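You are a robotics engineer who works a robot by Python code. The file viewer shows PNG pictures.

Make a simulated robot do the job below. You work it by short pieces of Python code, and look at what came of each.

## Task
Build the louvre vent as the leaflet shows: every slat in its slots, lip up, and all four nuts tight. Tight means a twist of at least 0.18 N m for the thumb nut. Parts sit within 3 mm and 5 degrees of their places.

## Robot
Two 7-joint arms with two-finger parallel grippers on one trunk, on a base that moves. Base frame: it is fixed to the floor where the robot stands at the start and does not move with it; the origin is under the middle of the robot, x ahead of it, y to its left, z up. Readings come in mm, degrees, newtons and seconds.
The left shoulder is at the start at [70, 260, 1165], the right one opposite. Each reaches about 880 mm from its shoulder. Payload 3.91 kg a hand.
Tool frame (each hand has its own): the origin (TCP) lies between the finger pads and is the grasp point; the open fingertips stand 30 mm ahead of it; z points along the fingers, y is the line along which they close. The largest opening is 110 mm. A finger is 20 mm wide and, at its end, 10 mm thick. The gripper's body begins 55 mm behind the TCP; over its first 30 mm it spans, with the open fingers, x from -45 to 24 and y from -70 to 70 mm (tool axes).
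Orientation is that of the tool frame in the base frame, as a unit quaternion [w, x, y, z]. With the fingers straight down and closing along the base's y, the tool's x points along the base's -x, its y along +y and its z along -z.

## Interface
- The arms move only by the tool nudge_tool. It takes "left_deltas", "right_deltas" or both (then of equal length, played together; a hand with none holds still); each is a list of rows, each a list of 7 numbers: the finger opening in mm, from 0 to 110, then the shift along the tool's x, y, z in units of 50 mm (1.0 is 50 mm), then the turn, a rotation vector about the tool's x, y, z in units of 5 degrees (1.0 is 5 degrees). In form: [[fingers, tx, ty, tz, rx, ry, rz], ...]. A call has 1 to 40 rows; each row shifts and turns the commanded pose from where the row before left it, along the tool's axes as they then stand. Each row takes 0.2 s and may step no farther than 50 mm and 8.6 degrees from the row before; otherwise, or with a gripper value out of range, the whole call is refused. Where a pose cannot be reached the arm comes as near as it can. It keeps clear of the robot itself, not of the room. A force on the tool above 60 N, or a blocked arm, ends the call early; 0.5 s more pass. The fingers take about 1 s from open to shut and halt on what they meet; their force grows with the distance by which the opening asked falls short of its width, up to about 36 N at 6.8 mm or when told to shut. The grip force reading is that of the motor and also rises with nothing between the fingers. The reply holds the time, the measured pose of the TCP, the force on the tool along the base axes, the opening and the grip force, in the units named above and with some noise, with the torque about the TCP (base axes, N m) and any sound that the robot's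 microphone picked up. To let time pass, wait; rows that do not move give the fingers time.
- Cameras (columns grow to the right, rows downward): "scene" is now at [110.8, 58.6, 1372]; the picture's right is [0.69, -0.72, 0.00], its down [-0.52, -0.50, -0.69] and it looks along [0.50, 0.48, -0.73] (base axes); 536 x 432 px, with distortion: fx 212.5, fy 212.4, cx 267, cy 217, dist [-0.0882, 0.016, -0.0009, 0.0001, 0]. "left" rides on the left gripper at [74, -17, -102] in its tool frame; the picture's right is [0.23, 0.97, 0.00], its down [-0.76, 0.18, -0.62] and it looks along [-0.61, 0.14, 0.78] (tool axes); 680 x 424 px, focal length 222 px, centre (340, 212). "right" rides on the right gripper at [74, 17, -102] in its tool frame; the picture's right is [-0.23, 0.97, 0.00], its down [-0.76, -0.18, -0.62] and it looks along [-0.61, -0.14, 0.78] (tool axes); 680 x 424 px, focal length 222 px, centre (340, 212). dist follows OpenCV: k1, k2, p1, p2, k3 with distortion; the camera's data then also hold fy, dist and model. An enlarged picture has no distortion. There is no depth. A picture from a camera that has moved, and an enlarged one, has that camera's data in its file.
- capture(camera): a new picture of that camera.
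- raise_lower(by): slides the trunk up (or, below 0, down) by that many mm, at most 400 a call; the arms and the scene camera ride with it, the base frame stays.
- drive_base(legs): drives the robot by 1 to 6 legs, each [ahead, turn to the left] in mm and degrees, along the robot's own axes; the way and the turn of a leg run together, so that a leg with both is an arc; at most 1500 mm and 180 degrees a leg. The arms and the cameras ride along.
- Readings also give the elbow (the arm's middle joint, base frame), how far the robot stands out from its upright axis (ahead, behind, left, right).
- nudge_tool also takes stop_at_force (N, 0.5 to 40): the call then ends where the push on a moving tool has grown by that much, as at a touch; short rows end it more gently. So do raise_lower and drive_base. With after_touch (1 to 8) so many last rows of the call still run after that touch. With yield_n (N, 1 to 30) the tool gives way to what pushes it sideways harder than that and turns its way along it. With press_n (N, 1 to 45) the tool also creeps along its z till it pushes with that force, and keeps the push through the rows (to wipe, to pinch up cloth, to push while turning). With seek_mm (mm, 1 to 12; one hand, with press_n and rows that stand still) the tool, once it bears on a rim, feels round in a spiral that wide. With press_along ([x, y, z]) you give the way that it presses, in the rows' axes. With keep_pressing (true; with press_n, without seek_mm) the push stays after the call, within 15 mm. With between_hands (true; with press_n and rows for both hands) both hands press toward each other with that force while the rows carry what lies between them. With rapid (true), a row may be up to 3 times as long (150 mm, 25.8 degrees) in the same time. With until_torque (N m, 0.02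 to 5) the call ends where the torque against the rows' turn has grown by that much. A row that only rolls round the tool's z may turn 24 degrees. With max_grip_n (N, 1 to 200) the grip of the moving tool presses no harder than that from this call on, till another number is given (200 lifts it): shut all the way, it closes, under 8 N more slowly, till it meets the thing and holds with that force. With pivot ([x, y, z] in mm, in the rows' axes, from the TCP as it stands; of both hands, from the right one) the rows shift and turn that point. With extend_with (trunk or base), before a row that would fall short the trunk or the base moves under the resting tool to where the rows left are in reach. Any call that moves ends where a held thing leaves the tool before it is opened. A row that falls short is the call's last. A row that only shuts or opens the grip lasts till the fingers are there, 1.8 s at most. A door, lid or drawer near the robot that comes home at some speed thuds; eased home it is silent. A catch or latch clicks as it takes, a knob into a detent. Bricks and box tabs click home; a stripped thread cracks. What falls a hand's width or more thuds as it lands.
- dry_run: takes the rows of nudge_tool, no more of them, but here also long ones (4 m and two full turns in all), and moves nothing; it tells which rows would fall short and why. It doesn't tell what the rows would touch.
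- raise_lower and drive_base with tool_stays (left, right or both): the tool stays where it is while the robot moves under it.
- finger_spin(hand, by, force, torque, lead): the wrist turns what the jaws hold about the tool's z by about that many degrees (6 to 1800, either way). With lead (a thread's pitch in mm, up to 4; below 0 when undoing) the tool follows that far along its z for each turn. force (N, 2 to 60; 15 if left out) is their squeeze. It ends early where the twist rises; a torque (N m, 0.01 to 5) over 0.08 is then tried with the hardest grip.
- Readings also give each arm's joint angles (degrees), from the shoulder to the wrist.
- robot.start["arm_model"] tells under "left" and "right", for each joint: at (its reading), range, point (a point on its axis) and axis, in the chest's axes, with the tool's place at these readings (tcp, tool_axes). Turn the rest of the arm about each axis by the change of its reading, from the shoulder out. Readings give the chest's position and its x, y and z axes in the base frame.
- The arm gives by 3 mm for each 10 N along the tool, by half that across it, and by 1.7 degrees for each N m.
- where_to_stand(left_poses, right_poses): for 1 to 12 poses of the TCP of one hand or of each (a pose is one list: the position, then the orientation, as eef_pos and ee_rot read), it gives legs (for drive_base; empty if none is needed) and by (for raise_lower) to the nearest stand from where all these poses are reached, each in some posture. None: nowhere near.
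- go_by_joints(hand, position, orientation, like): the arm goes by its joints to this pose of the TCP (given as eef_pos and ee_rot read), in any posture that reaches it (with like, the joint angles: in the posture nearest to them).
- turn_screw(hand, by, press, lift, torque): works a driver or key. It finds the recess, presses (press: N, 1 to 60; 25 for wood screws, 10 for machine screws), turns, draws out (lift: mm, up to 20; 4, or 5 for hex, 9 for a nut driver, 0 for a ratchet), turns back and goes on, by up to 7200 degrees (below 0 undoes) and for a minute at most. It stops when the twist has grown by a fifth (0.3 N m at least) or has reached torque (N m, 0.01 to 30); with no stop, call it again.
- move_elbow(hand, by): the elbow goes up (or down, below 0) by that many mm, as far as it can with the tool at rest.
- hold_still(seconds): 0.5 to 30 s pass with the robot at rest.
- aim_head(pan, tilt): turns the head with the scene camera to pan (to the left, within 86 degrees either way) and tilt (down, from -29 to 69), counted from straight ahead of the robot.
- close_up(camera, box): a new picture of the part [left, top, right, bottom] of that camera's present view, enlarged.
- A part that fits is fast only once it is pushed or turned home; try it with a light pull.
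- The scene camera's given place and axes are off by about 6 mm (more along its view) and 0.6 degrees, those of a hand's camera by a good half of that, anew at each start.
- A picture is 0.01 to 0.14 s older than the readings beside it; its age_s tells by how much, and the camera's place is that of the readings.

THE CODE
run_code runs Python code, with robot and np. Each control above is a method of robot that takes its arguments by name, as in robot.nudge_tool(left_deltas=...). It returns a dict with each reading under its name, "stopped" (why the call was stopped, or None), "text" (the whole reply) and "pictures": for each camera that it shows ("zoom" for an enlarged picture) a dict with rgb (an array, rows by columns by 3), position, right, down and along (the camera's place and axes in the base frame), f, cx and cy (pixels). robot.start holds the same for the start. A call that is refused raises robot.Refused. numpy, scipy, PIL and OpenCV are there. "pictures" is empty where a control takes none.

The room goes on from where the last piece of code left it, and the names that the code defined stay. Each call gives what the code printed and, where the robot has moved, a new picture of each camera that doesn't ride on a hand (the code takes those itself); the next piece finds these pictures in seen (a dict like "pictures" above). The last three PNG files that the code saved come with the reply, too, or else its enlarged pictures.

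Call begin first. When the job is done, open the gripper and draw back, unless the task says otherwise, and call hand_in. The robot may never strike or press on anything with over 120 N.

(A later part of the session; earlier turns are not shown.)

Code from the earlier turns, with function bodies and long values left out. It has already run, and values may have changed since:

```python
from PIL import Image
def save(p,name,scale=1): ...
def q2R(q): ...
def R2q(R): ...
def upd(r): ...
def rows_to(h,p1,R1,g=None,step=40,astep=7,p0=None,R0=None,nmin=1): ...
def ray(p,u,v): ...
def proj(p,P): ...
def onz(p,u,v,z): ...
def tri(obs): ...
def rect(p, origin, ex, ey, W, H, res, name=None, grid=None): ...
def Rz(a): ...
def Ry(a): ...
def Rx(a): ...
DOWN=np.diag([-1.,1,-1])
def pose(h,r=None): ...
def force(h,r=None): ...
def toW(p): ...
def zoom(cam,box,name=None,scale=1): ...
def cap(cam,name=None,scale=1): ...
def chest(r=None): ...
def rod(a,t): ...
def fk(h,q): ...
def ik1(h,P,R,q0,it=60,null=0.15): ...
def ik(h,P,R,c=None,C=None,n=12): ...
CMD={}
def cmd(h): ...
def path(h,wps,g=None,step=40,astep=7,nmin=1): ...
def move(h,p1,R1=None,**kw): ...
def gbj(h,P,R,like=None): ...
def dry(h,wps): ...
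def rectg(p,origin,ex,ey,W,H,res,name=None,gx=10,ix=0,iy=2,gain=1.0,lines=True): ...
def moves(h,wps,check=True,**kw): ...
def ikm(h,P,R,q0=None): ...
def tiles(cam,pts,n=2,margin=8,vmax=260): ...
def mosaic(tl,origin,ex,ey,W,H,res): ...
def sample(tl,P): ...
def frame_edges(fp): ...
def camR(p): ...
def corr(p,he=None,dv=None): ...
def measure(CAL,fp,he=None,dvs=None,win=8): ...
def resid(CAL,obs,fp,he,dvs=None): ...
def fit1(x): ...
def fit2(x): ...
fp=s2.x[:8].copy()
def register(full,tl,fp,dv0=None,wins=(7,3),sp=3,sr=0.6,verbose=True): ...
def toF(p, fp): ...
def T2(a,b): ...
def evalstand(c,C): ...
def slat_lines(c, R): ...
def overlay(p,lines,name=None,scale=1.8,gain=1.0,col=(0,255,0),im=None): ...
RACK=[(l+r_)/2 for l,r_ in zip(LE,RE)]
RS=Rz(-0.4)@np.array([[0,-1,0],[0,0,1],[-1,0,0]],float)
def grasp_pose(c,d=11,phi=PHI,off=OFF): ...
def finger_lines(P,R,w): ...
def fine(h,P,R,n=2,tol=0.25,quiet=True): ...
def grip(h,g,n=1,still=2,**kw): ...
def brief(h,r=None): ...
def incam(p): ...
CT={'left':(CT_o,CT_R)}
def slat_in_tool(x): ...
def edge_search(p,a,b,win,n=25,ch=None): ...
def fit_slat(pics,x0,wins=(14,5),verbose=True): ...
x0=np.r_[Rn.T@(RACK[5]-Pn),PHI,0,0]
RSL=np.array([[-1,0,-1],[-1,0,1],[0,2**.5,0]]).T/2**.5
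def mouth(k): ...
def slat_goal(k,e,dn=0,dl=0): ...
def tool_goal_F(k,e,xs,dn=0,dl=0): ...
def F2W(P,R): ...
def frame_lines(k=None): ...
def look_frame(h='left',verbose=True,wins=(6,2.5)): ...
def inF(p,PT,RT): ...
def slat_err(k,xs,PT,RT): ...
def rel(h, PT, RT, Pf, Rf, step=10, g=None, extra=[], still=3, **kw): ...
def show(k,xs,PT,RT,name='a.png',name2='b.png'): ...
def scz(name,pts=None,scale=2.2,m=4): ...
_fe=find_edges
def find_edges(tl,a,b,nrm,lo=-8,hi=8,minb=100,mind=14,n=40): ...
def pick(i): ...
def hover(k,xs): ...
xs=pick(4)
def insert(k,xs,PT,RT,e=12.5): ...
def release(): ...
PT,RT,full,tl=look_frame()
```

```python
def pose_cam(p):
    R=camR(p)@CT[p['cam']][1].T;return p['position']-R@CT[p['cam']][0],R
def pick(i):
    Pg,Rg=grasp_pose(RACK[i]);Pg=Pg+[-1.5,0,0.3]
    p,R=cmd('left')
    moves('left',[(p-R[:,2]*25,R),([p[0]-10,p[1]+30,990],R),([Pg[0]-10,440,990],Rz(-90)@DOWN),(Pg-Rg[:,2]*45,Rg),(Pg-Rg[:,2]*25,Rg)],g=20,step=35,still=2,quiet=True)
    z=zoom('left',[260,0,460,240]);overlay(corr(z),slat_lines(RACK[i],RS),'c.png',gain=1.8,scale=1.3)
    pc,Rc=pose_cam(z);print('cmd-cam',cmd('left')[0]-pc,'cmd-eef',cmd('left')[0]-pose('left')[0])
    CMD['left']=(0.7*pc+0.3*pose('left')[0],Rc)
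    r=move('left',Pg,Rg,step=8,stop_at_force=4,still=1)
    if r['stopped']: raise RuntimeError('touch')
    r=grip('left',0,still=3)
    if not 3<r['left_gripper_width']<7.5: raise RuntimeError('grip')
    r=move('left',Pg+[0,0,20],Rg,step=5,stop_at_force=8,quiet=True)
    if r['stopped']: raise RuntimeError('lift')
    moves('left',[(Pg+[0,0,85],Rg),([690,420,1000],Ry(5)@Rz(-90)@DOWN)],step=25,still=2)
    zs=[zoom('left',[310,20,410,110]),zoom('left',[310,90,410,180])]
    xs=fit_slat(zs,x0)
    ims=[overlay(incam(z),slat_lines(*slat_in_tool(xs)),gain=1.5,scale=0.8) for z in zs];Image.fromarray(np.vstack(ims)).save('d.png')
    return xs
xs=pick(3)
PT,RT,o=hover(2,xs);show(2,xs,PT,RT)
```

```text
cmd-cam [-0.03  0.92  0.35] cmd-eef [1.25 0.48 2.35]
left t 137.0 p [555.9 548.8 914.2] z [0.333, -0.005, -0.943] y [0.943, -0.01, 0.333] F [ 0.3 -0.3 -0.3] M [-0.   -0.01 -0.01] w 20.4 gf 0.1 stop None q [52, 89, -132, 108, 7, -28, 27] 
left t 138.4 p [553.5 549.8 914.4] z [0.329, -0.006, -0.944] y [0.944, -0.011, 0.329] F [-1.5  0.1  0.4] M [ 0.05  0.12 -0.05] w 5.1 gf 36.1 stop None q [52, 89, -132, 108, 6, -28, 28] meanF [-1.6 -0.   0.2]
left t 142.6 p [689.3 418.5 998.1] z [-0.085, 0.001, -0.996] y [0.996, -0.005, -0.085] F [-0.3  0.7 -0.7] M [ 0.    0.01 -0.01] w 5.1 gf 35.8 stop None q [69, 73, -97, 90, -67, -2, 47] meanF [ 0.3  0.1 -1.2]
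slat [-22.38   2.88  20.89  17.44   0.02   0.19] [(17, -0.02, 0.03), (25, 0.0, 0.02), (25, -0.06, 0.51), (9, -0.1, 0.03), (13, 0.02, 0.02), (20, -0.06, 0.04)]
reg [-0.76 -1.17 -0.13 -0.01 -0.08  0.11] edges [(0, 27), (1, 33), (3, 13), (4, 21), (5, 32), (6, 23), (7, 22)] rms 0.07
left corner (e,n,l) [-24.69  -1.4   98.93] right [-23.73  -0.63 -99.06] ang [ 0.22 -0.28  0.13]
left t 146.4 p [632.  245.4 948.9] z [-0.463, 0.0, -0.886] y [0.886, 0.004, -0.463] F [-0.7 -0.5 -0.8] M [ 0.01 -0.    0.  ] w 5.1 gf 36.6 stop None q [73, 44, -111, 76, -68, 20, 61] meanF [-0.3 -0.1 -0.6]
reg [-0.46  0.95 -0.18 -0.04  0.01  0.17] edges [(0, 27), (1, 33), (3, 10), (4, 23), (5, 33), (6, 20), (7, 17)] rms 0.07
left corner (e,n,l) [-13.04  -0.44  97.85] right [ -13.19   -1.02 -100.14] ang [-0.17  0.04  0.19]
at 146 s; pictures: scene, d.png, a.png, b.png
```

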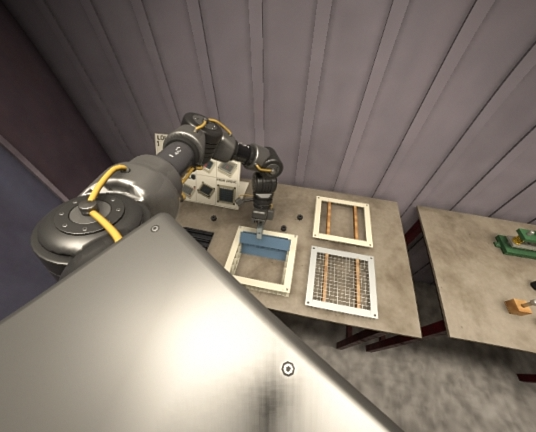

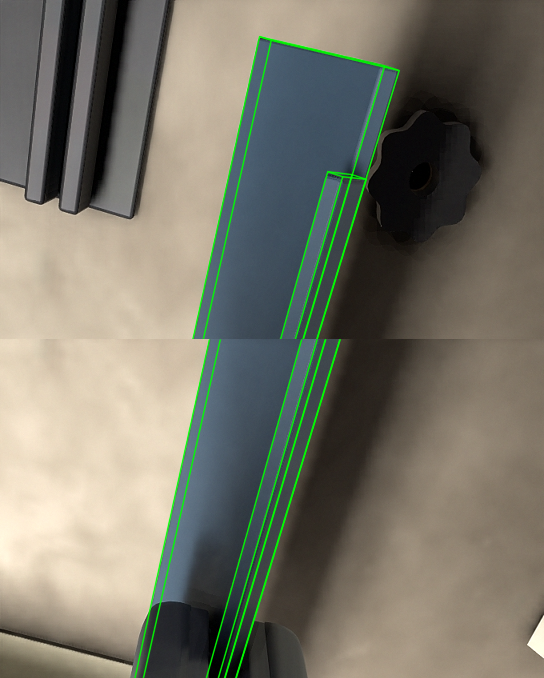

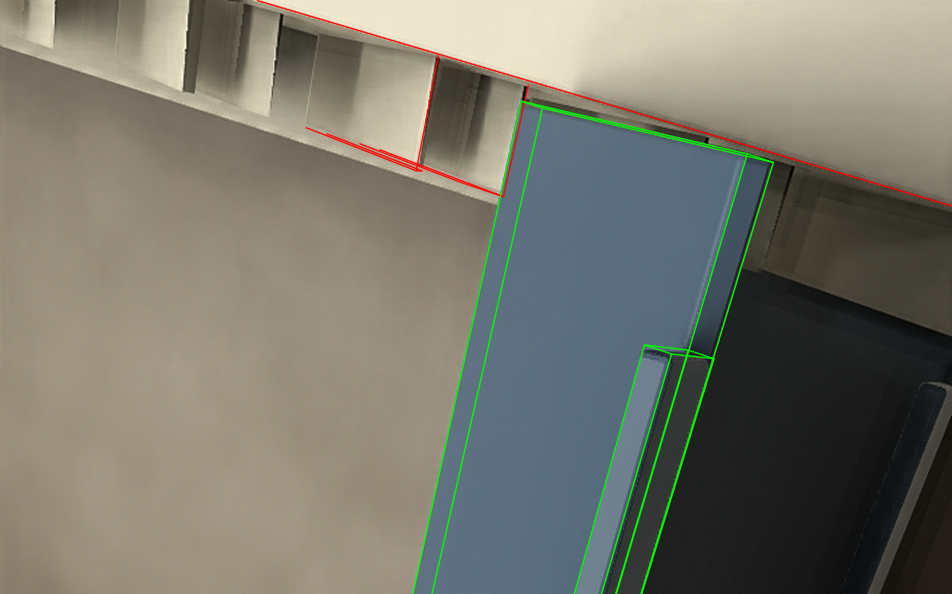

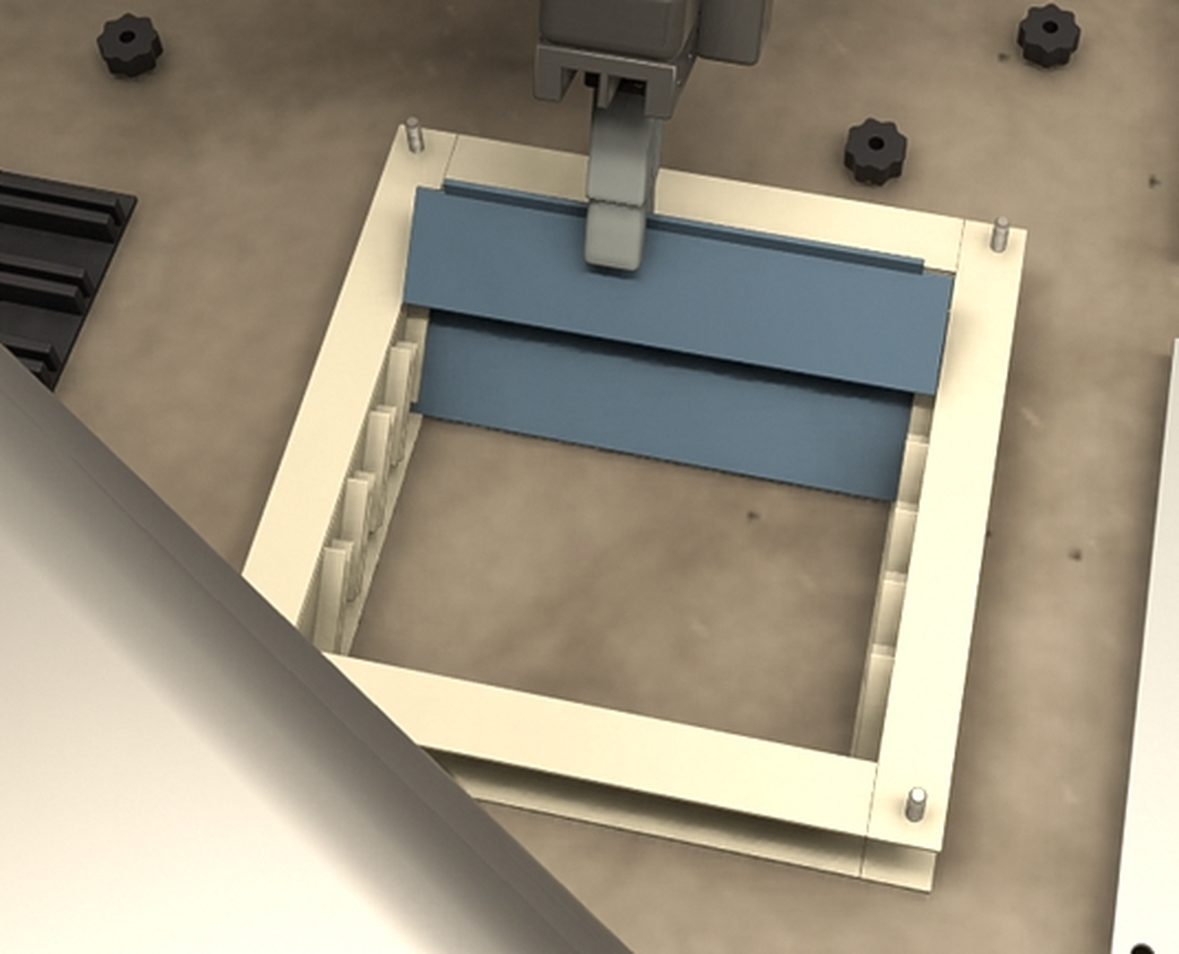

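```python
def align(k,xs,PT,RT,n=5):
    for it in range(n):
        o,ang=slat_err(k,xs,PT,RT)
        if abs(o[0][2]-98.75)<0.4 and max(abs(o[0][1]),abs(o[1][1]))<1.3 and o[0][0]>-12.3: return PT,RT
        ct,Rt=slat_in_tool(xs)
        d=RSL@np.array([-11.3-max(o[0][0],o[1][0]),-(o[0][1]+o[1][1])/2*0.8,(98.75-o[0][2])*0.8])
        r=rel('left',PT,RT,PT+d,RT,step=2,stop_at_force=3,still=2)
        PT,RT,full,tl=look_frame(verbose=False)
    raise RuntimeError('no alignment')
def insert(k,xs,PT,RT,e=12.5):
    o,ang=slat_err(k,xs,PT,RT)
    d=RSL@np.array([-(o[0][0]+o[1][0])/2,-(o[0][1]+o[1][1])/2*0.6,(98.75-o[0][2])*0.5])
    r=rel('left',PT,RT,PT+d,RT,step=2,stop_at_force=2.5)
    if r['stopped']: raise RuntimeError('stopped at mouth')
    PT,RT,full,tl=look_frame();o,ang=slat_err(k,xs,PT,RT)
    e0=(o[0][0]+o[1][0])/2;n0=(o[0][1]+o[1][1])/2
    if abs(n0)>1.8: raise RuntimeError('off line')
    p,R=cmd('left');Rm=R@RT.T
    r=move('left',p+Rm@RSL@np.array([e-e0,-0.6*n0,0]),R,step=2,stop_at_force=3,still=3)
    PT,RT,full,tl=look_frame();o,ang=slat_err(k,xs,PT,RT)
    if r['stopped']: raise RuntimeError('stopped in slot')
    zs=[zoom('left',[310,20,410,110]),zoom('left',[310,90,410,180])]
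    return PT,RT
PT,RT=align(2,xs,PT,RT)
PT,RT=insert(2,xs,PT,RT);show(2,xs,PT,RT)
```

```text
left corner (e,n,l) [-13.04  -0.44  97.85] right [ -13.19   -1.02 -100.14] ang [-0.17  0.04  0.19]
left t 147.2 p [630.3 246.8 946.5] z [-0.463, 0.0, -0.886] y [0.886, 0.004, -0.463] F [-0.9 -0.  -0.7] M [ 0.02 -0.02 -0.02] w 5.1 gf 36.0 stop None q [73, 45, -111, 76, -68, 20, 62] meanF [-0.4  0.1 -0.8]
left corner (e,n,l) [-10.68  -0.11  98.43] right [-10.75  -0.71 -99.57] ang [-0.17  0.02  0.14]
left corner (e,n,l) [-10.68  -0.11  98.43] right [-10.75  -0.71 -99.57] ang [-0.17  0.02  0.14]
left t 149.2 p [622.6 246.3 940.8] z [-0.463, 0.0, -0.886] y [0.886, 0.004, -0.463] F [-1.2  0.3 -0.3] M [0.01 0.   0.01] w 5.1 gf 35.8 stop None q [72, 45, -110, 77, -68, 19, 62] meanF [-0.2  0.  -0.8]
reg [ 0.47  0.42 -1.06 -0.05 -0.06  0.01] edges [(0, 24), (1, 34), (3, 6), (4, 24), (5, 30), (6, 21), (7, 14)] rms 0.06
left corner (e,n,l) [-0.79  0.58 97.68] right [  -0.88   -0.01 -100.32] ang [-0.17  0.03  0.14]
left t 151.4 p [613.2 246.1 931.2] z [-0.462, -0.001, -0.887] y [0.887, 0.002, -0.462] F [-0.1 -0.4 -0.2] M [ 0.01 -0.06 -0.04] w 5.1 gf 36.1 stop None q [71, 45, -111, 78, -65, 18, 64] meanF [ 1. -0. -1.]
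reg [-0.1  -0.06 -0.19  0.05 -0.08  0.09] edges [(0, 14), (1, 35), (4, 25), (5, 32), (6, 21), (7, 6)] rms 0.06
left corner (e,n,l) [12.79 -0.23 97.85] right [  12.72   -0.61 -100.15] ang [-0.11  0.02  0.03]
at 151 s; pictures: scene, a.png, b.png
```

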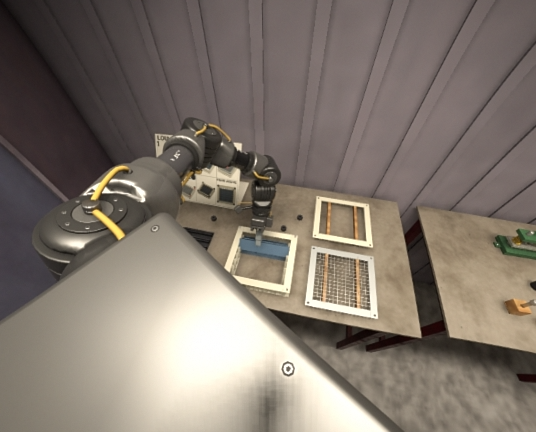

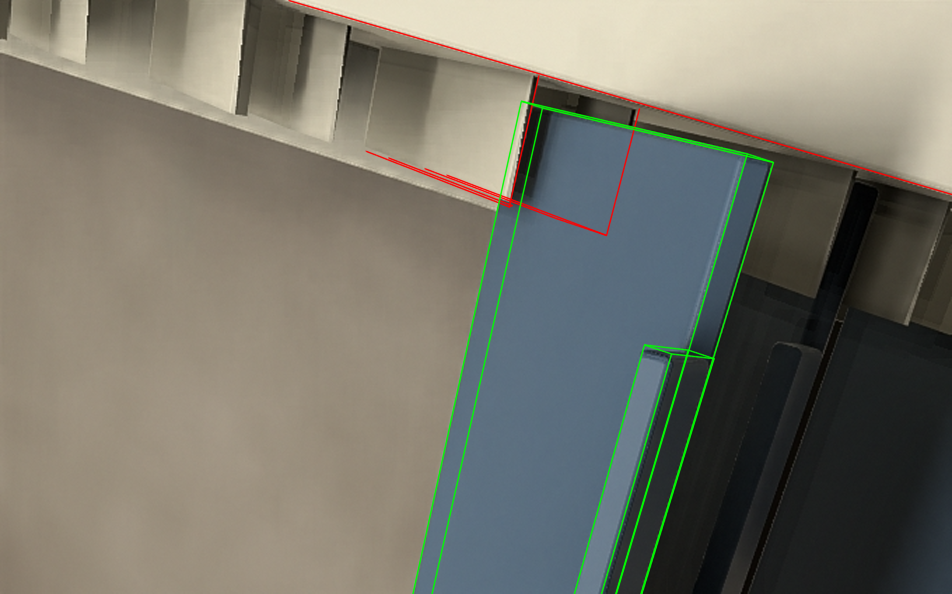

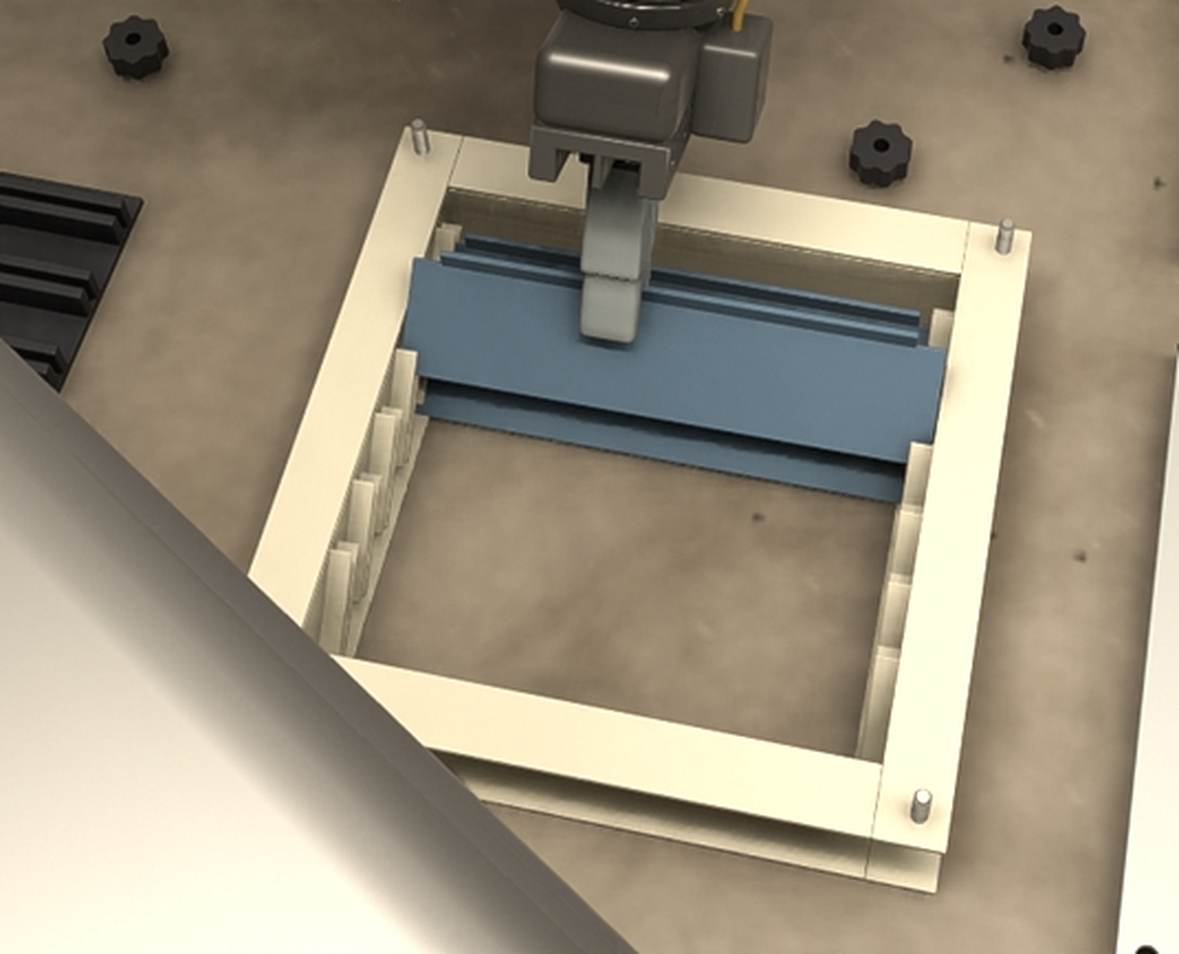

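```python
release()
scz('e.png',scale=1.5)
xs=pick(2)
PT,RT,o=hover(3,xs)
PT,RT=align(3,xs,PT,RT);show(3,xs,PT,RT)
Image.open('e.png').save('e.png')
```

```text
left t 152.2 p [613.3 246.1 931.1] z [-0.462, -0.001, -0.887] y [0.887, 0.002, -0.462] F [0.2 0.6 0.2] M [ 0.05 -0.03  0.02] w 8.2 gf 0.1 stop None q [71, 45, -111, 78, -65, 18, 64] meanF [ 0.   0.  -0.5]
left t 154.3 p [609.3 247.5 932.6] z [-0.462, -0.001, -0.887] y [0.887, 0.002, -0.462] F [-0.6  0.1 -0.1] M [-0.02  0.01 -0.04] w 18.1 gf 0.1 stop None q [71, 45, -111, 80, -65, 17, 65] meanF [-0.2  0.1  0.2]
cmd-cam [ 0.91  0.66 -1.16] cmd-eef [ 0.45  0.78 -0.75]
left t 159.4 p [521.6 550.5 916.4] z [0.338, -0.001, -0.941] y [0.941, -0.006, 0.338] F [-0.2  0.1 -0.4] M [-0.02 -0.04 -0.02] w 20.1 gf 0.1 stop None q [47, 88, -133, 110, 15, -31, 24] 
left t 160.7 p [519.7 551.2 915.7] z [0.333, -0.001, -0.943] y [0.943, -0.009, 0.333] F [-2.6  0.4 -0.8] M [ 0.05  0.19 -0.11] w 4.8 gf 35.8 stop None q [47, 88, -133, 110, 15, -31, 25] meanF [-1.7  0.   0.5]
left t 165.1 p [ 689.8  419.6 1002. ] z [-0.086, -0.002, -0.996] y [0.996, -0.001, -0.086] F [-0.4  0.4 -0.6] M [ 0.03 -0.01  0.01] w 4.8 gf 35.8 stop None q [64, 72, -90, 89, -68, -4, 46] meanF [ 0.2  0.1 -0.9]
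slat [-23.43   2.54  20.88  18.6   -0.03   0.16] [(16, -0.03, 0.03), (25, 0.01, 0.05), (25, -0.06, 0.59), (9, -0.11, 0.02), (13, 0.02, 0.02), (21, -0.06, 0.04)]
reg [-0.77 -0.13 -0.7  -0.01 -0.03  0.04] edges [(0, 26), (1, 37), (3, 7), (4, 28), (5, 39), (6, 27), (7, 17)] rms 0.06
left corner (e,n,l) [-25.98  -1.12 100.06] right [-25.92  -1.77 -97.94] ang [-0.19 -0.02 -0.26]
left t 168.9 p [604.8 246.9 950. ] z [-0.447, -0.004, -0.895] y [0.895, -0.002, -0.447] F [ 0.4  0.1 -0.3] M [ 0.02 -0.03 -0.02] w 4.8 gf 36.4 stop None q [72, 48, -109, 85, -66, 15, 67] meanF [-0.2  0.1 -0.7]
reg [ 0.23  0.36 -1.05 -0.05 -0.04  0.17] edges [(0, 19), (1, 37), (4, 27), (5, 34), (6, 27), (7, 12)] rms 0.06
left corner (e,n,l) [-12.91   0.23  97.41] right [ -14.19    0.85 -100.58] ang [0.18 0.37 0.15]
left corner (e,n,l) [-12.91   0.23  97.41] right [ -14.19    0.85 -100.58] ang [0.18 0.37 0.15]
left t 169.7 p [604.  248.9 948.8] z [-0.447, -0.004, -0.895] y [0.895, -0.002, -0.447] F [ 0.8 -1.1 -0.2] M [ 0.02  0.   -0.01] w 4.8 gf 36.1 stop None q [72, 48, -110, 85, -66, 15, 67] meanF [-0.   0.5 -1.2]
left corner (e,n,l) [-11.9   -0.86  98.55] right [-13.18  -0.21 -99.43] ang [0.19 0.37 0.14]
at 170 s; pictures: scene, a.png, b.png, e.png
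```

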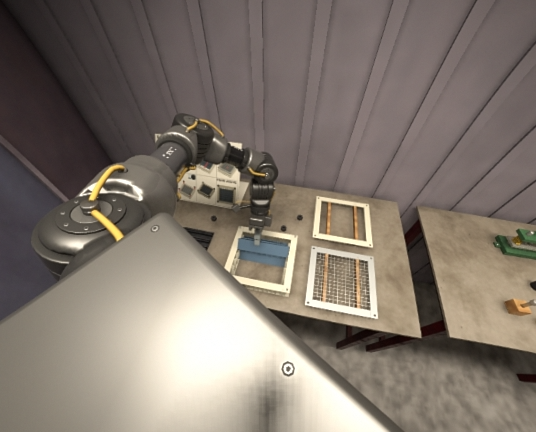

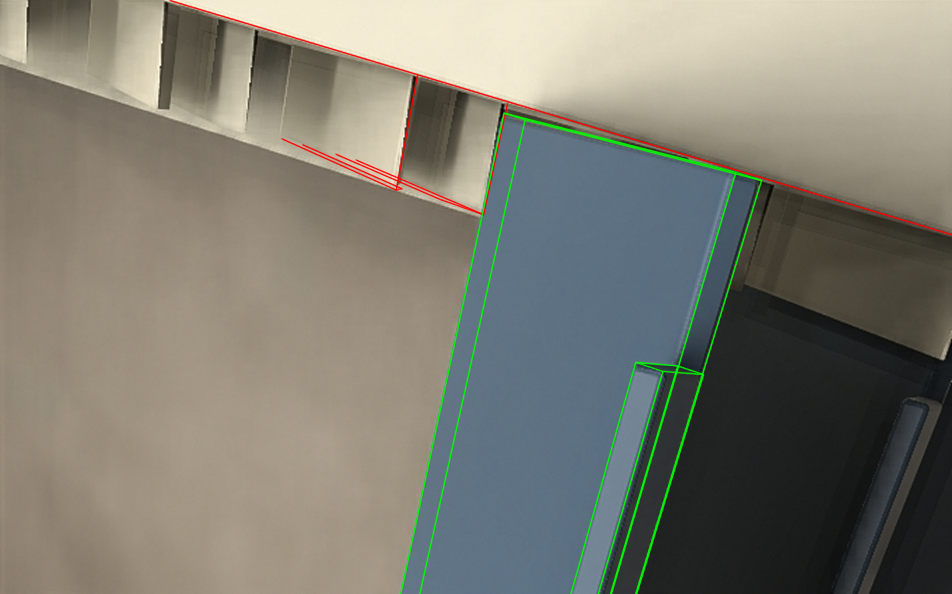

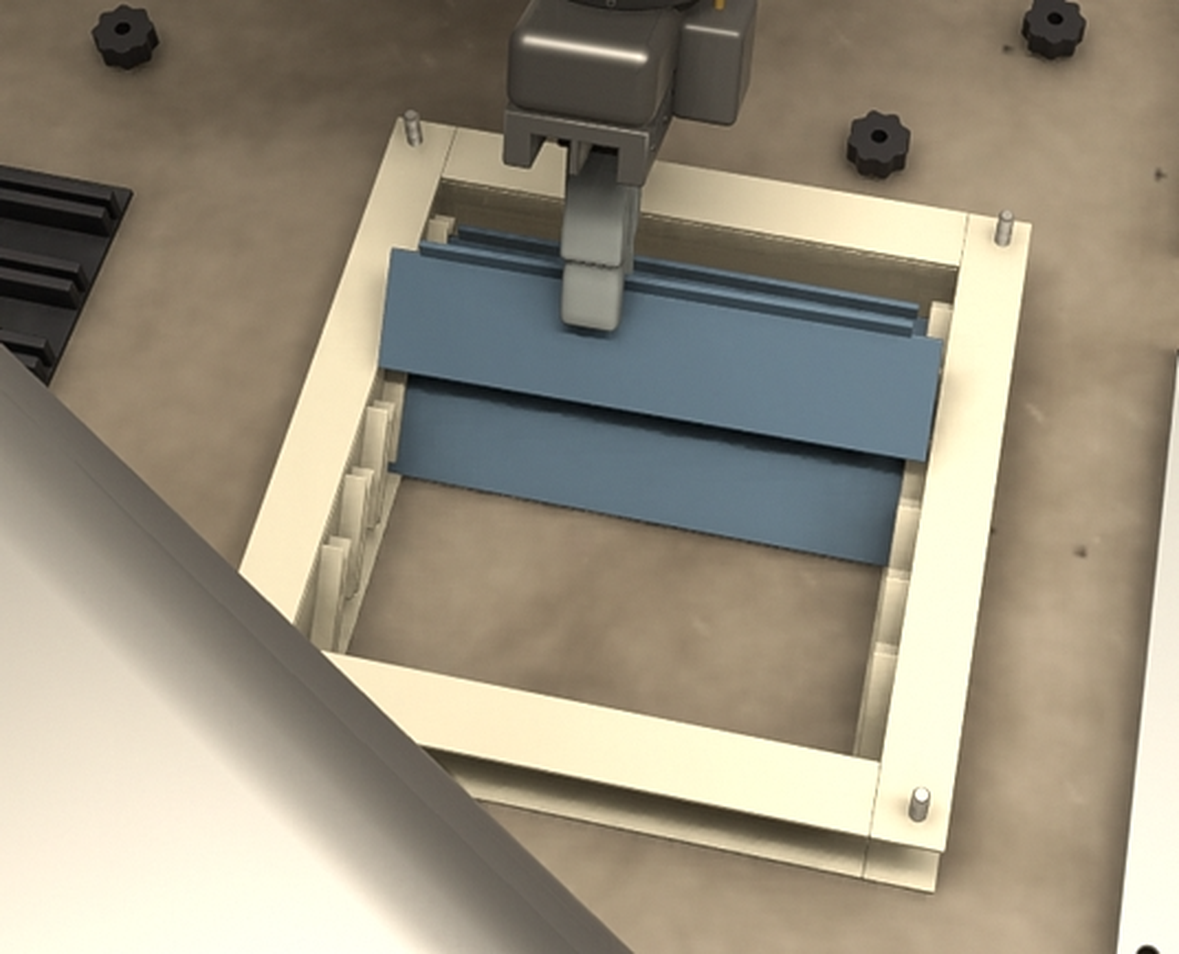

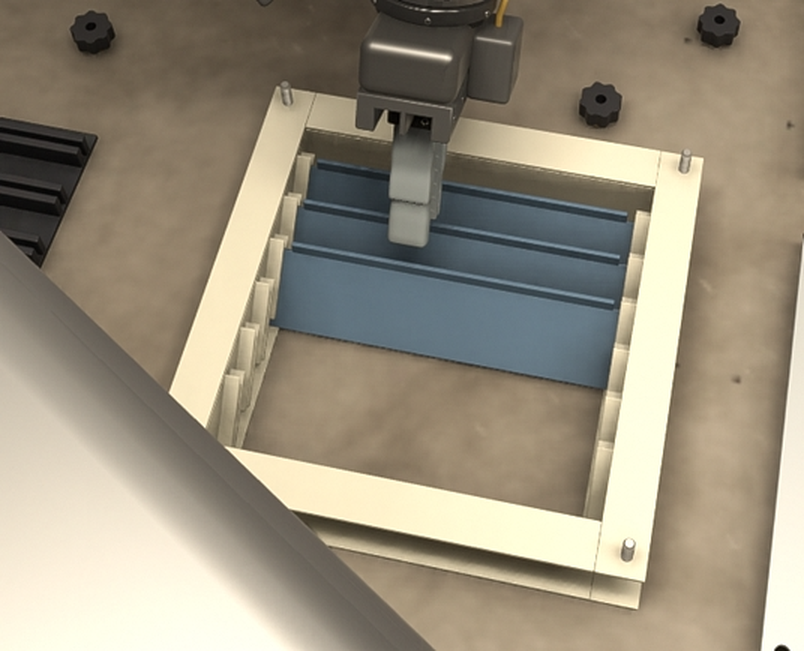

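```python
PT,RT=insert(3,xs,PT,RT);show(3,xs,PT,RT)
```

```text
left corner (e,n,l) [-11.9   -0.86  98.55] right [-13.18  -0.21 -99.43] ang [0.19 0.37 0.14]
left t 171.9 p [595.8 247.5 938.7] z [-0.447, -0.004, -0.895] y [0.895, -0.002, -0.447] F [ 0.6 -0.6 -0.6] M [ 0.01 -0.04  0.  ] w 4.8 gf 35.4 stop None q [70, 48, -109, 86, -65, 14, 67] meanF [-0.2  0.1 -0.7]
reg [ 0.45 -0.39 -0.13 -0.05 -0.17  0.08] edges [(0, 13), (1, 37), (4, 23), (5, 35), (6, 27), (7, 7)] rms 0.06
left corner (e,n,l) [ 0.28 -0.04 98.29] right [ -0.8    0.6  -99.72] ang [0.18 0.31 0.03]
left t 174.1 p [586.5 247.5 931.2] z [-0.447, -0.004, -0.895] y [0.895, -0.002, -0.447] F [-0.6  1.3 -0.2] M [ 0.04  0.01 -0.02] w 4.8 gf 36.2 stop None q [69, 48, -109, 86, -64, 13, 68] meanF [ 0.   0.3 -0.8]
reg [-0.24  0.02  0.01  0.09 -0.1   0.08] edges [(1, 37), (4, 15), (5, 33), (6, 26)] rms 0.06
left corner (e,n,l) [13.25  0.11 98.51] right [ 12.09   0.69 -99.48] ang [0.17 0.34 0.03]
at 174 s; pictures: scene, a.png, b.png
```

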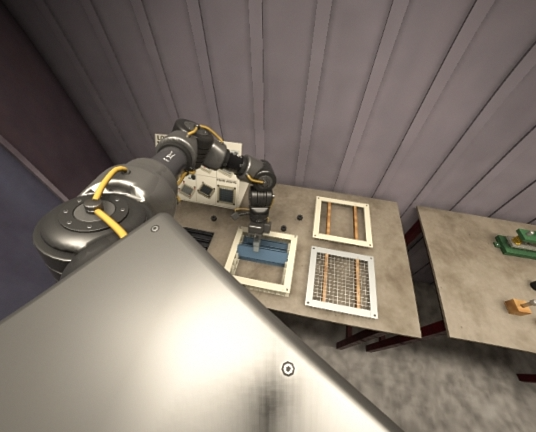

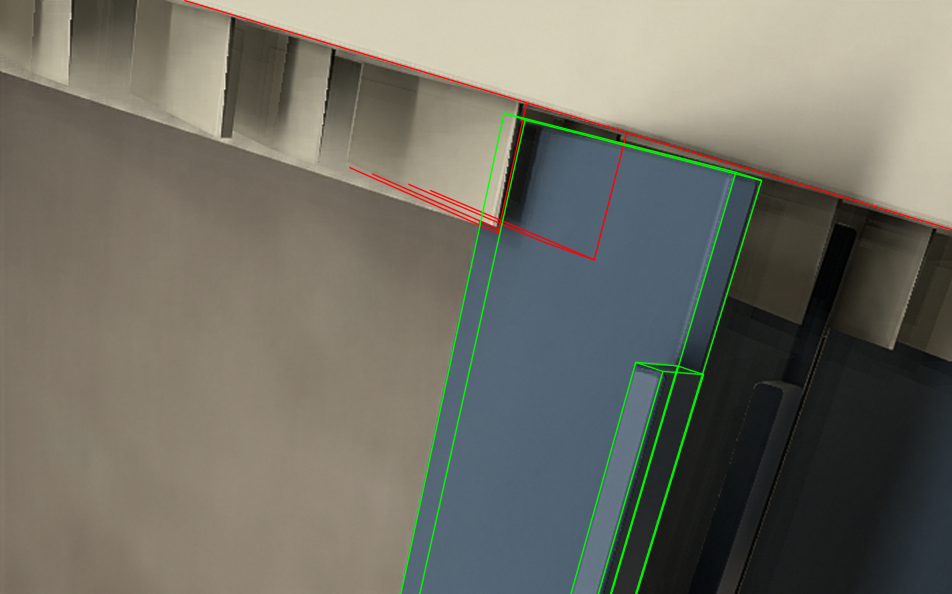

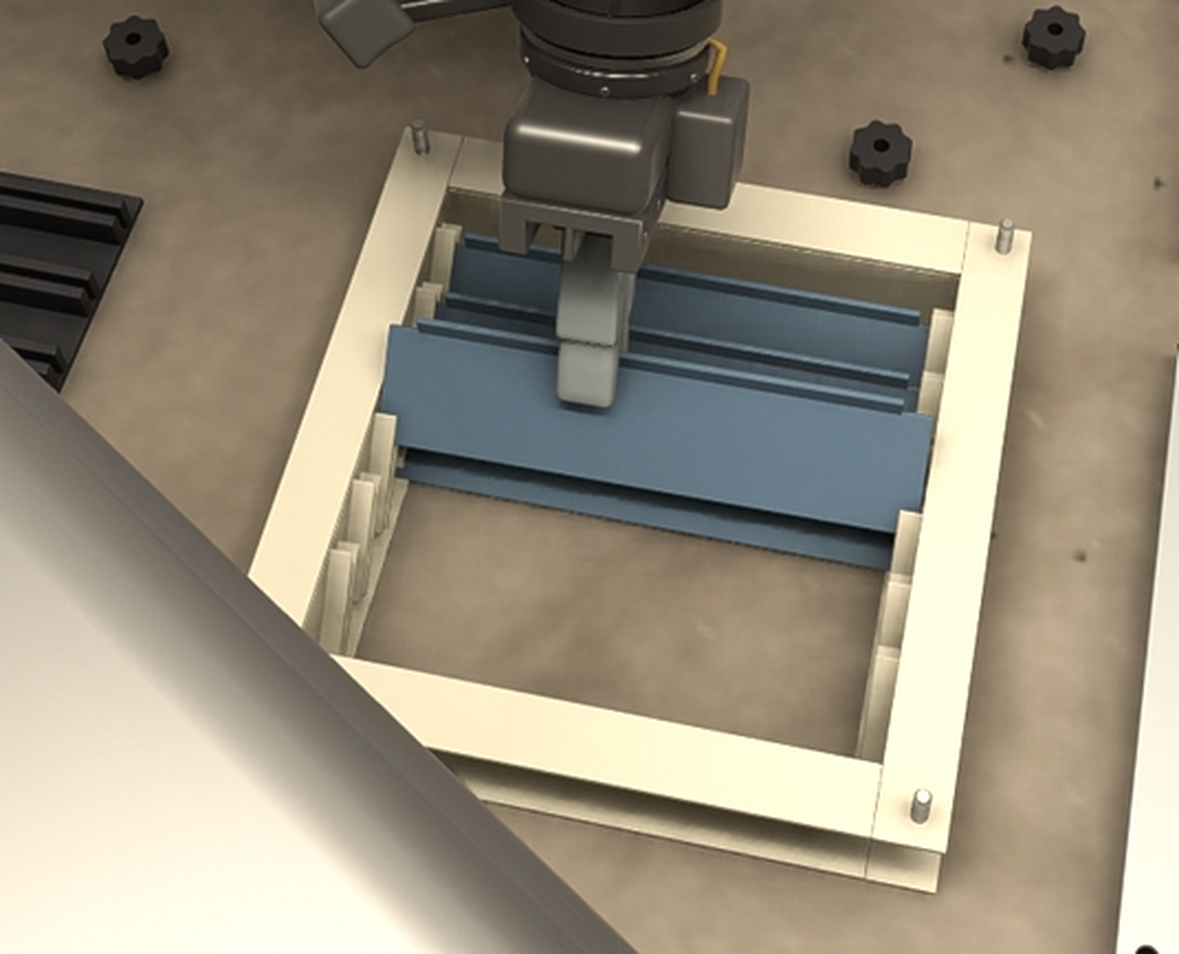

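```python
release()
scz('e.png',scale=1.5)
xs=pick(1)
PT,RT,o=hover(4,xs)
PT,RT=align(4,xs,PT,RT)
PT,RT=insert(4,xs,PT,RT);show(4,xs,PT,RT)
Image.open('e.png').save('e.png')
```

```text
left t 175.3 p [586.6 247.4 931. ] z [-0.447, -0.004, -0.895] y [0.895, -0.002, -0.447] F [-0.5 -0.8 -0.1] M [-0.   -0.01 -0.01] w 9.7 gf 0.1 stop None q [69, 48, -109, 86, -64, 13, 68] meanF [ 0.1 -0.  -0.2]
left t 177.4 p [581.9 248.3 933.7] z [-0.446, -0.006, -0.895] y [0.895, -0.002, -0.446] F [ 0.1 -0.4  0.1] M [0.   0.   0.02] w 17.8 gf 0.0 stop None q [69, 48, -109, 88, -64, 12, 69] meanF [ 0.2  0.1 -0.2]
cmd-cam [-2.77 -1.1  -1.32] cmd-eef [-1.69 -0.77  0.35]
left t 182.6 p [485.2 549.4 914.5] z [0.334, -0.002, -0.943] y [0.943, -0.006, 0.334] F [ 0.1 -1.2 -0.5] M [-0.   -0.03 -0.02] w 19.7 gf 0.0 stop None q [42, 87, -136, 113, 25, -34, 20] 
left t 183.7 p [484.7 549.4 914.6] z [0.332, -0.003, -0.943] y [0.943, -0.006, 0.332] F [ 0.1  0.2 -0.1] M [ 0.06 -0.04 -0.03] w 5.2 gf 35.7 stop None q [42, 87, -136, 113, 25, -34, 20] meanF [ 0.1 -0.2 -0.3]
left t 188.4 p [689.6 419.7 999.6] z [-0.084, -0.001, -0.996] y [0.996, 0.001, -0.084] F [-0.7 -0.  -1. ] M [ 0.05 -0.04  0.01] w 5.2 gf 36.1 stop None q [58, 72, -83, 89, -70, -5, 45] meanF [ 0.2  0.5 -0.9]
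slat [-22.27   2.72  20.89  17.84  -0.02   0.14] [(17, -0.02, 0.02), (25, 0.0, 0.04), (25, -0.04, 0.63), (9, -0.08, 0.02), (13, 0.02, 0.02), (20, -0.05, 0.04)]
reg [-0.88  0.02 -0.65 -0.09 -0.25  0.01] edges [(0, 13), (1, 36), (4, 24), (5, 39), (6, 34), (7, 13)] rms 0.07
left corner (e,n,l) [-25.36   0.23  97.14] right [ -25.52    0.72 -100.87] ang [ 0.14  0.05 -0.22]
left t 192.8 p [576.5 246.4 949.8] z [-0.456, 0.001, -0.89] y [0.89, -0.001, -0.456] F [ 1.  -0.   0.5] M [ 0.02 -0.04  0.03] w 5.2 gf 36.5 stop None q [69, 49, -106, 90, -67, 12, 70] meanF [ 0.3  0.  -0.6]
reg [ 0.05 -0.02 -1.01  0.02 -0.14  0.08] edges [(0, 7), (1, 37), (4, 19), (5, 40), (6, 28), (7, 6)] rms 0.06
left corner (e,n,l) [-12.36  -0.56  98.72] right [-12.43  -0.17 -99.27] ang [ 0.11  0.02 -0.22]
left corner (e,n,l) [-12.36  -0.56  98.72] right [-12.43  -0.17 -99.27] ang [ 0.11  0.02 -0.22]
left t 193.6 p [577.  245.7 948.9] z [-0.454, 0.001, -0.891] y [0.891, -0.002, -0.454] F [ 0.1  0.4 -1.2] M [ 0.05 -0.01 -0.01] w 5.2 gf 35.6 stop None q [69, 49, -106, 90, -67, 12, 70] meanF [ 0.1 -0.  -0.8]
left corner (e,n,l) [-11.56  -0.26  98.45] right [-11.59   0.11 -99.55] ang [ 0.11  0.01 -0.2 ]
left corner (e,n,l) [-11.56  -0.26  98.45] right [-11.59   0.11 -99.55] ang [ 0.11  0.01 -0.2 ]
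left t 195.6 p [568.4 248.2 941.2] z [-0.456, 0.001, -0.89] y [0.89, -0.001, -0.456] F [ 0.5 -0.5 -0.3] M [ 0.01 -0.04  0.  ] w 5.2 gf 36.0 stop None q [68, 49, -106, 91, -66, 11, 71] meanF [ 0.2  0.1 -0.8]
reg [ 0.7   0.21 -0.49 -0.05 -0.09  0.19] edges [(1, 36), (4, 13), (5, 40), (6, 27)] rms 0.07
left corner (e,n,l) [-0.52  0.06 98.92] right [ -0.49   0.4  -99.1 ] ang [ 0.1  -0.01 -0.09]
left t 197.8 p [559.7 247.4 931. ] z [-0.454, 0.001, -0.891] y [0.891, -0.002, -0.454] F [ 0.2 -0.2 -1.8] M [-0.   -0.08 -0.03] w 5.2 gf 35.6 stop None q [66, 49, -106, 92, -64, 9, 71] meanF [ 0.6 -0.2 -1. ]
reg [ 0.02  0.07 -1.3  -0.05 -0.07  0.13] edges [(1, 37), (4, 7), (5, 38), (6, 25)] rms 0.06
left corner (e,n,l) [12.62 -0.12 98.9 ] right [ 12.75   0.22 -99.1 ] ang [ 0.1  -0.04 -0.19]
at 198 s; pictures: scene, a.png, b.png, e.png
```

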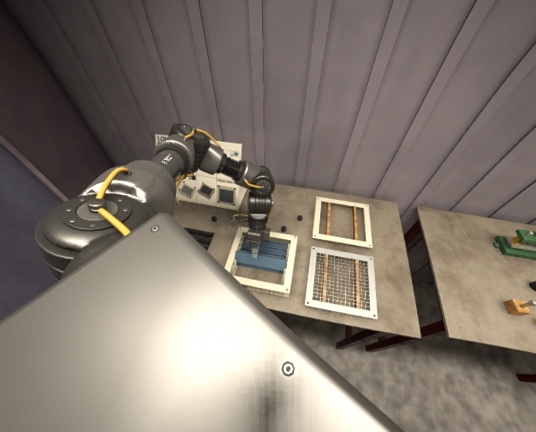

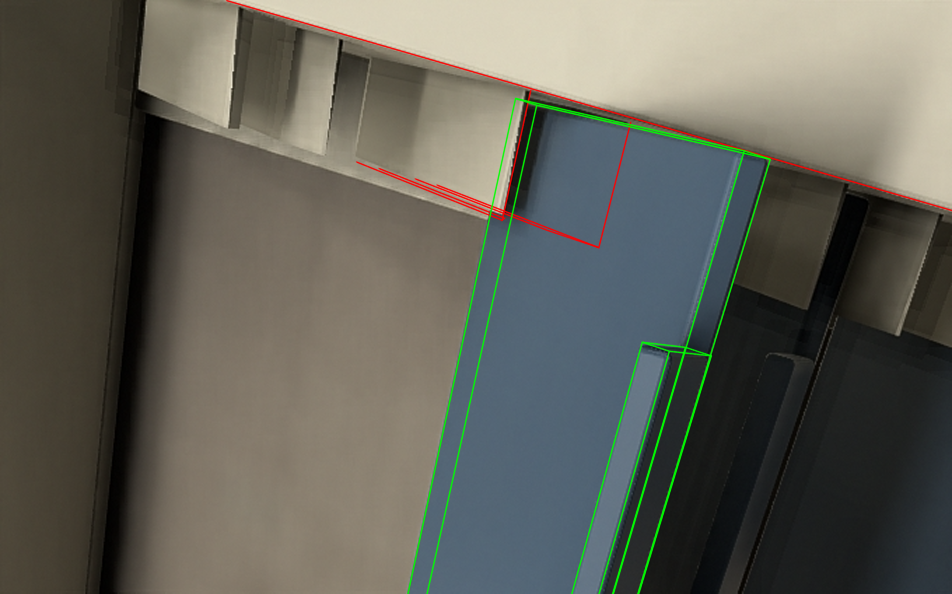

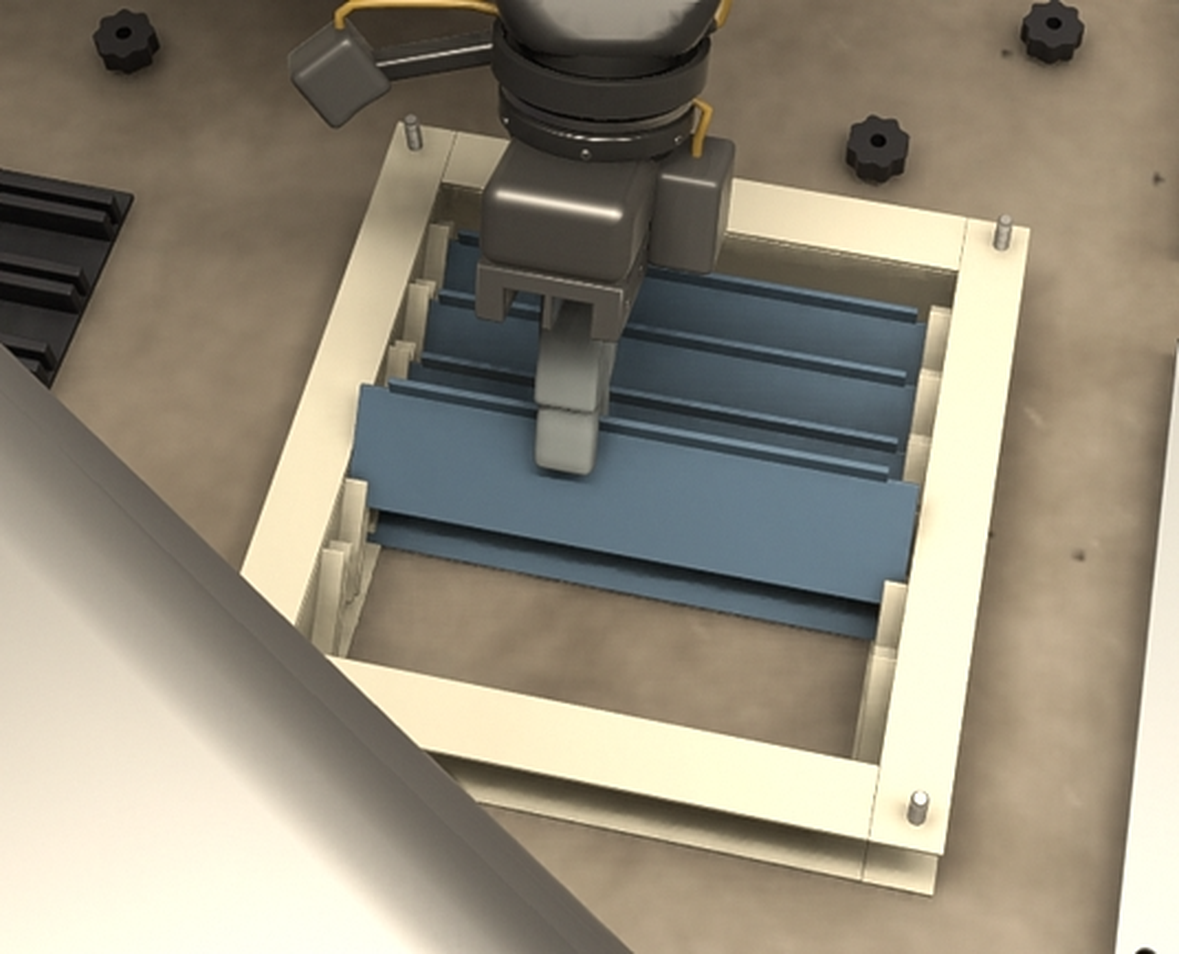

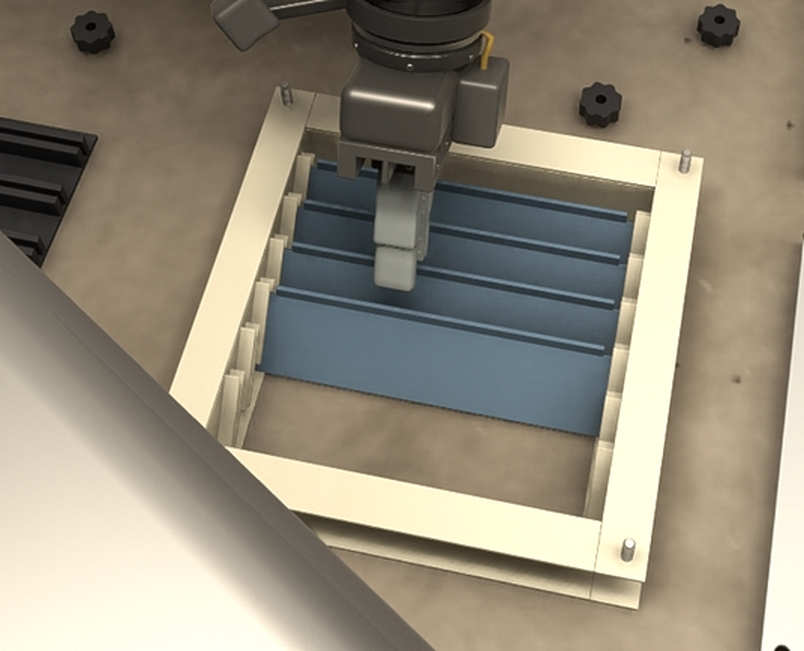

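```python
release()
scz('e.png',scale=1.5)
xs=pick(0)
PT,RT,o=hover(5,xs)
PT,RT=align(5,xs,PT,RT)
PT,RT=insert(5,xs,PT,RT);show(5,xs,PT,RT)
Image.open('e.png').save('e.png')
```

```text
left t 198.8 p [560.  247.1 930.8] z [-0.456, 0.008, -0.89] y [0.89, 0.003, -0.456] F [ 0.6  0.5 -0.6] M [0.02 0.01 0.02] w 10.1 gf 0.1 stop None q [66, 48, -106, 91, -65, 9, 71] meanF [-0.2  0.2 -0.4]
left t 201.0 p [554.5 247.1 934.9] z [-0.458, 0.007, -0.889] y [0.889, 0.002, -0.458] F [ 1.3 -0.3 -0.6] M [-0.03  0.   -0.02] w 18.0 gf 0.0 stop None q [66, 49, -106, 93, -65, 9, 72] meanF [-0.  -0.1 -0.1]
cmd-cam [1.35 2.24 0.04] cmd-eef [1.69 0.83 1.15]
left t 206.2 p [452.2 552.7 915.2] z [0.335, -0.003, -0.942] y [0.942, -0.006, 0.335] F [-0.7 -0.6 -0.2] M [ 0.01 -0.    0.  ] w 19.9 gf 0.1 stop None q [33, 86, -135, 116, 36, -36, 14] 
left t 207.5 p [452.1 552.7 915.1] z [0.335, 0.0, -0.942] y [0.942, -0.009, 0.335] F [-1.4 -0.2  0.6] M [ 0.06  0.06 -0.09] w 5.0 gf 35.8 stop None q [33, 86, -135, 116, 36, -36, 14] meanF [-0.8  0.1  0.6]
left t 212.3 p [689.5 420.7 998.2] z [-0.082, -0.005, -0.997] y [0.997, -0.005, -0.082] F [ 0.5 -0.4 -0.2] M [ 0.05 -0.   -0.01] w 5.0 gf 35.6 stop None q [54, 73, -75, 89, -74, -6, 44] meanF [ 0.8  0.1 -0.9]
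slat [-24.32   2.42  20.86  18.63  -0.01   0.27] [(16, -0.05, 0.04), (25, 0.01, 0.05), (25, 0.67, 0.51), (8, -0.18, 0.02), (13, 0.06, 0.04), (21, -0.13, 0.07)]
reg [ 0.48  1.13 -0.57 -0.03  0.05  0.08] edges [(1, 40), (2, 6), (4, 15), (5, 40), (6, 30), (7, 6)] rms 0.06
left corner (e,n,l) [-27.13  -1.31  99.13] right [-27.02  -0.87 -98.87] ang [ 0.13 -0.03  0.22]
left t 216.5 p [550.9 249.6 949. ] z [-0.447, 0.0, -0.894] y [0.894, -0.001, -0.447] F [-0.1  0.3  0.2] M [ 0.05 -0.04 -0.03] w 5.0 gf 35.6 stop None q [67, 52, -103, 98, -68, 8, 75] meanF [ 0.3  0.1 -0.8]
reg [ 1.26  0.27 -0.69 -0.05  0.11  0.1 ] edges [(1, 40), (4, 8), (5, 40), (6, 28)] rms 0.06
left corner (e,n,l) [-12.76   0.4   98.93] right [-12.49   0.87 -99.06] ang [ 0.13 -0.07  0.18]
left corner (e,n,l) [-12.76   0.4   98.93] right [-12.49   0.87 -99.06] ang [ 0.13 -0.07  0.18]
left t 217.3 p [549.9 249.  947.9] z [-0.447, 0.0, -0.894] y [0.894, -0.001, -0.447] F [-0.9  0.1 -1.4] M [0.02 0.   0.  ] w 5.0 gf 36.1 stop None q [67, 52, -103, 98, -67, 7, 75] meanF [ 0.3  0.3 -0.9]
left corner (e,n,l) [-11.12   0.14  98.8 ] right [-10.87   0.56 -99.19] ang [ 0.12 -0.07  0.17]
left corner (e,n,l) [-11.12   0.14  98.8 ] right [-10.87   0.56 -99.19] ang [ 0.12 -0.07  0.17]
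left t 219.3 p [541.6 249.1 940.2] z [-0.447, 0.003, -0.895] y [0.895, 0.0, -0.447] F [ 0.5 -0.4 -1. ] M [ 0.01 -0.04  0.04] w 5.0 gf 36.7 stop None q [66, 51, -103, 98, -66, 6, 75] meanF [-0.4 -0.1 -0.6]
reg [ 0.04 -0.9   0.35 -0.06  0.08  0.  ] edges [(1, 38), (5, 38), (6, 26)] rms 0.06
left corner (e,n,l) [-0.9  -0.54 98.69] right [ -0.56  -0.13 -99.31] ang [ 0.12 -0.1   0.2 ]
left t 221.5 p [533.2 249.3 931.3] z [-0.447, 0.003, -0.895] y [0.895, 0.0, -0.447] F [ 0.1 -1.  -1.1] M [ 0.03 -0.06  0.  ] w 5.0 gf 35.9 stop None q [64, 51, -104, 99, -65, 5, 76] meanF [ 0.  -0.3 -1. ]
reg [ 0.6  -0.02 -0.61 -0.01 -0.1   0.  ] edges [(1, 36), (5, 36), (6, 23)] rms 0.05
left corner (e,n,l) [11.71 -0.   98.82] right [ 12.05   0.36 -99.16] ang [ 0.1  -0.1   0.03]
at 222 s; pictures: scene, a.png, b.png, e.png
```

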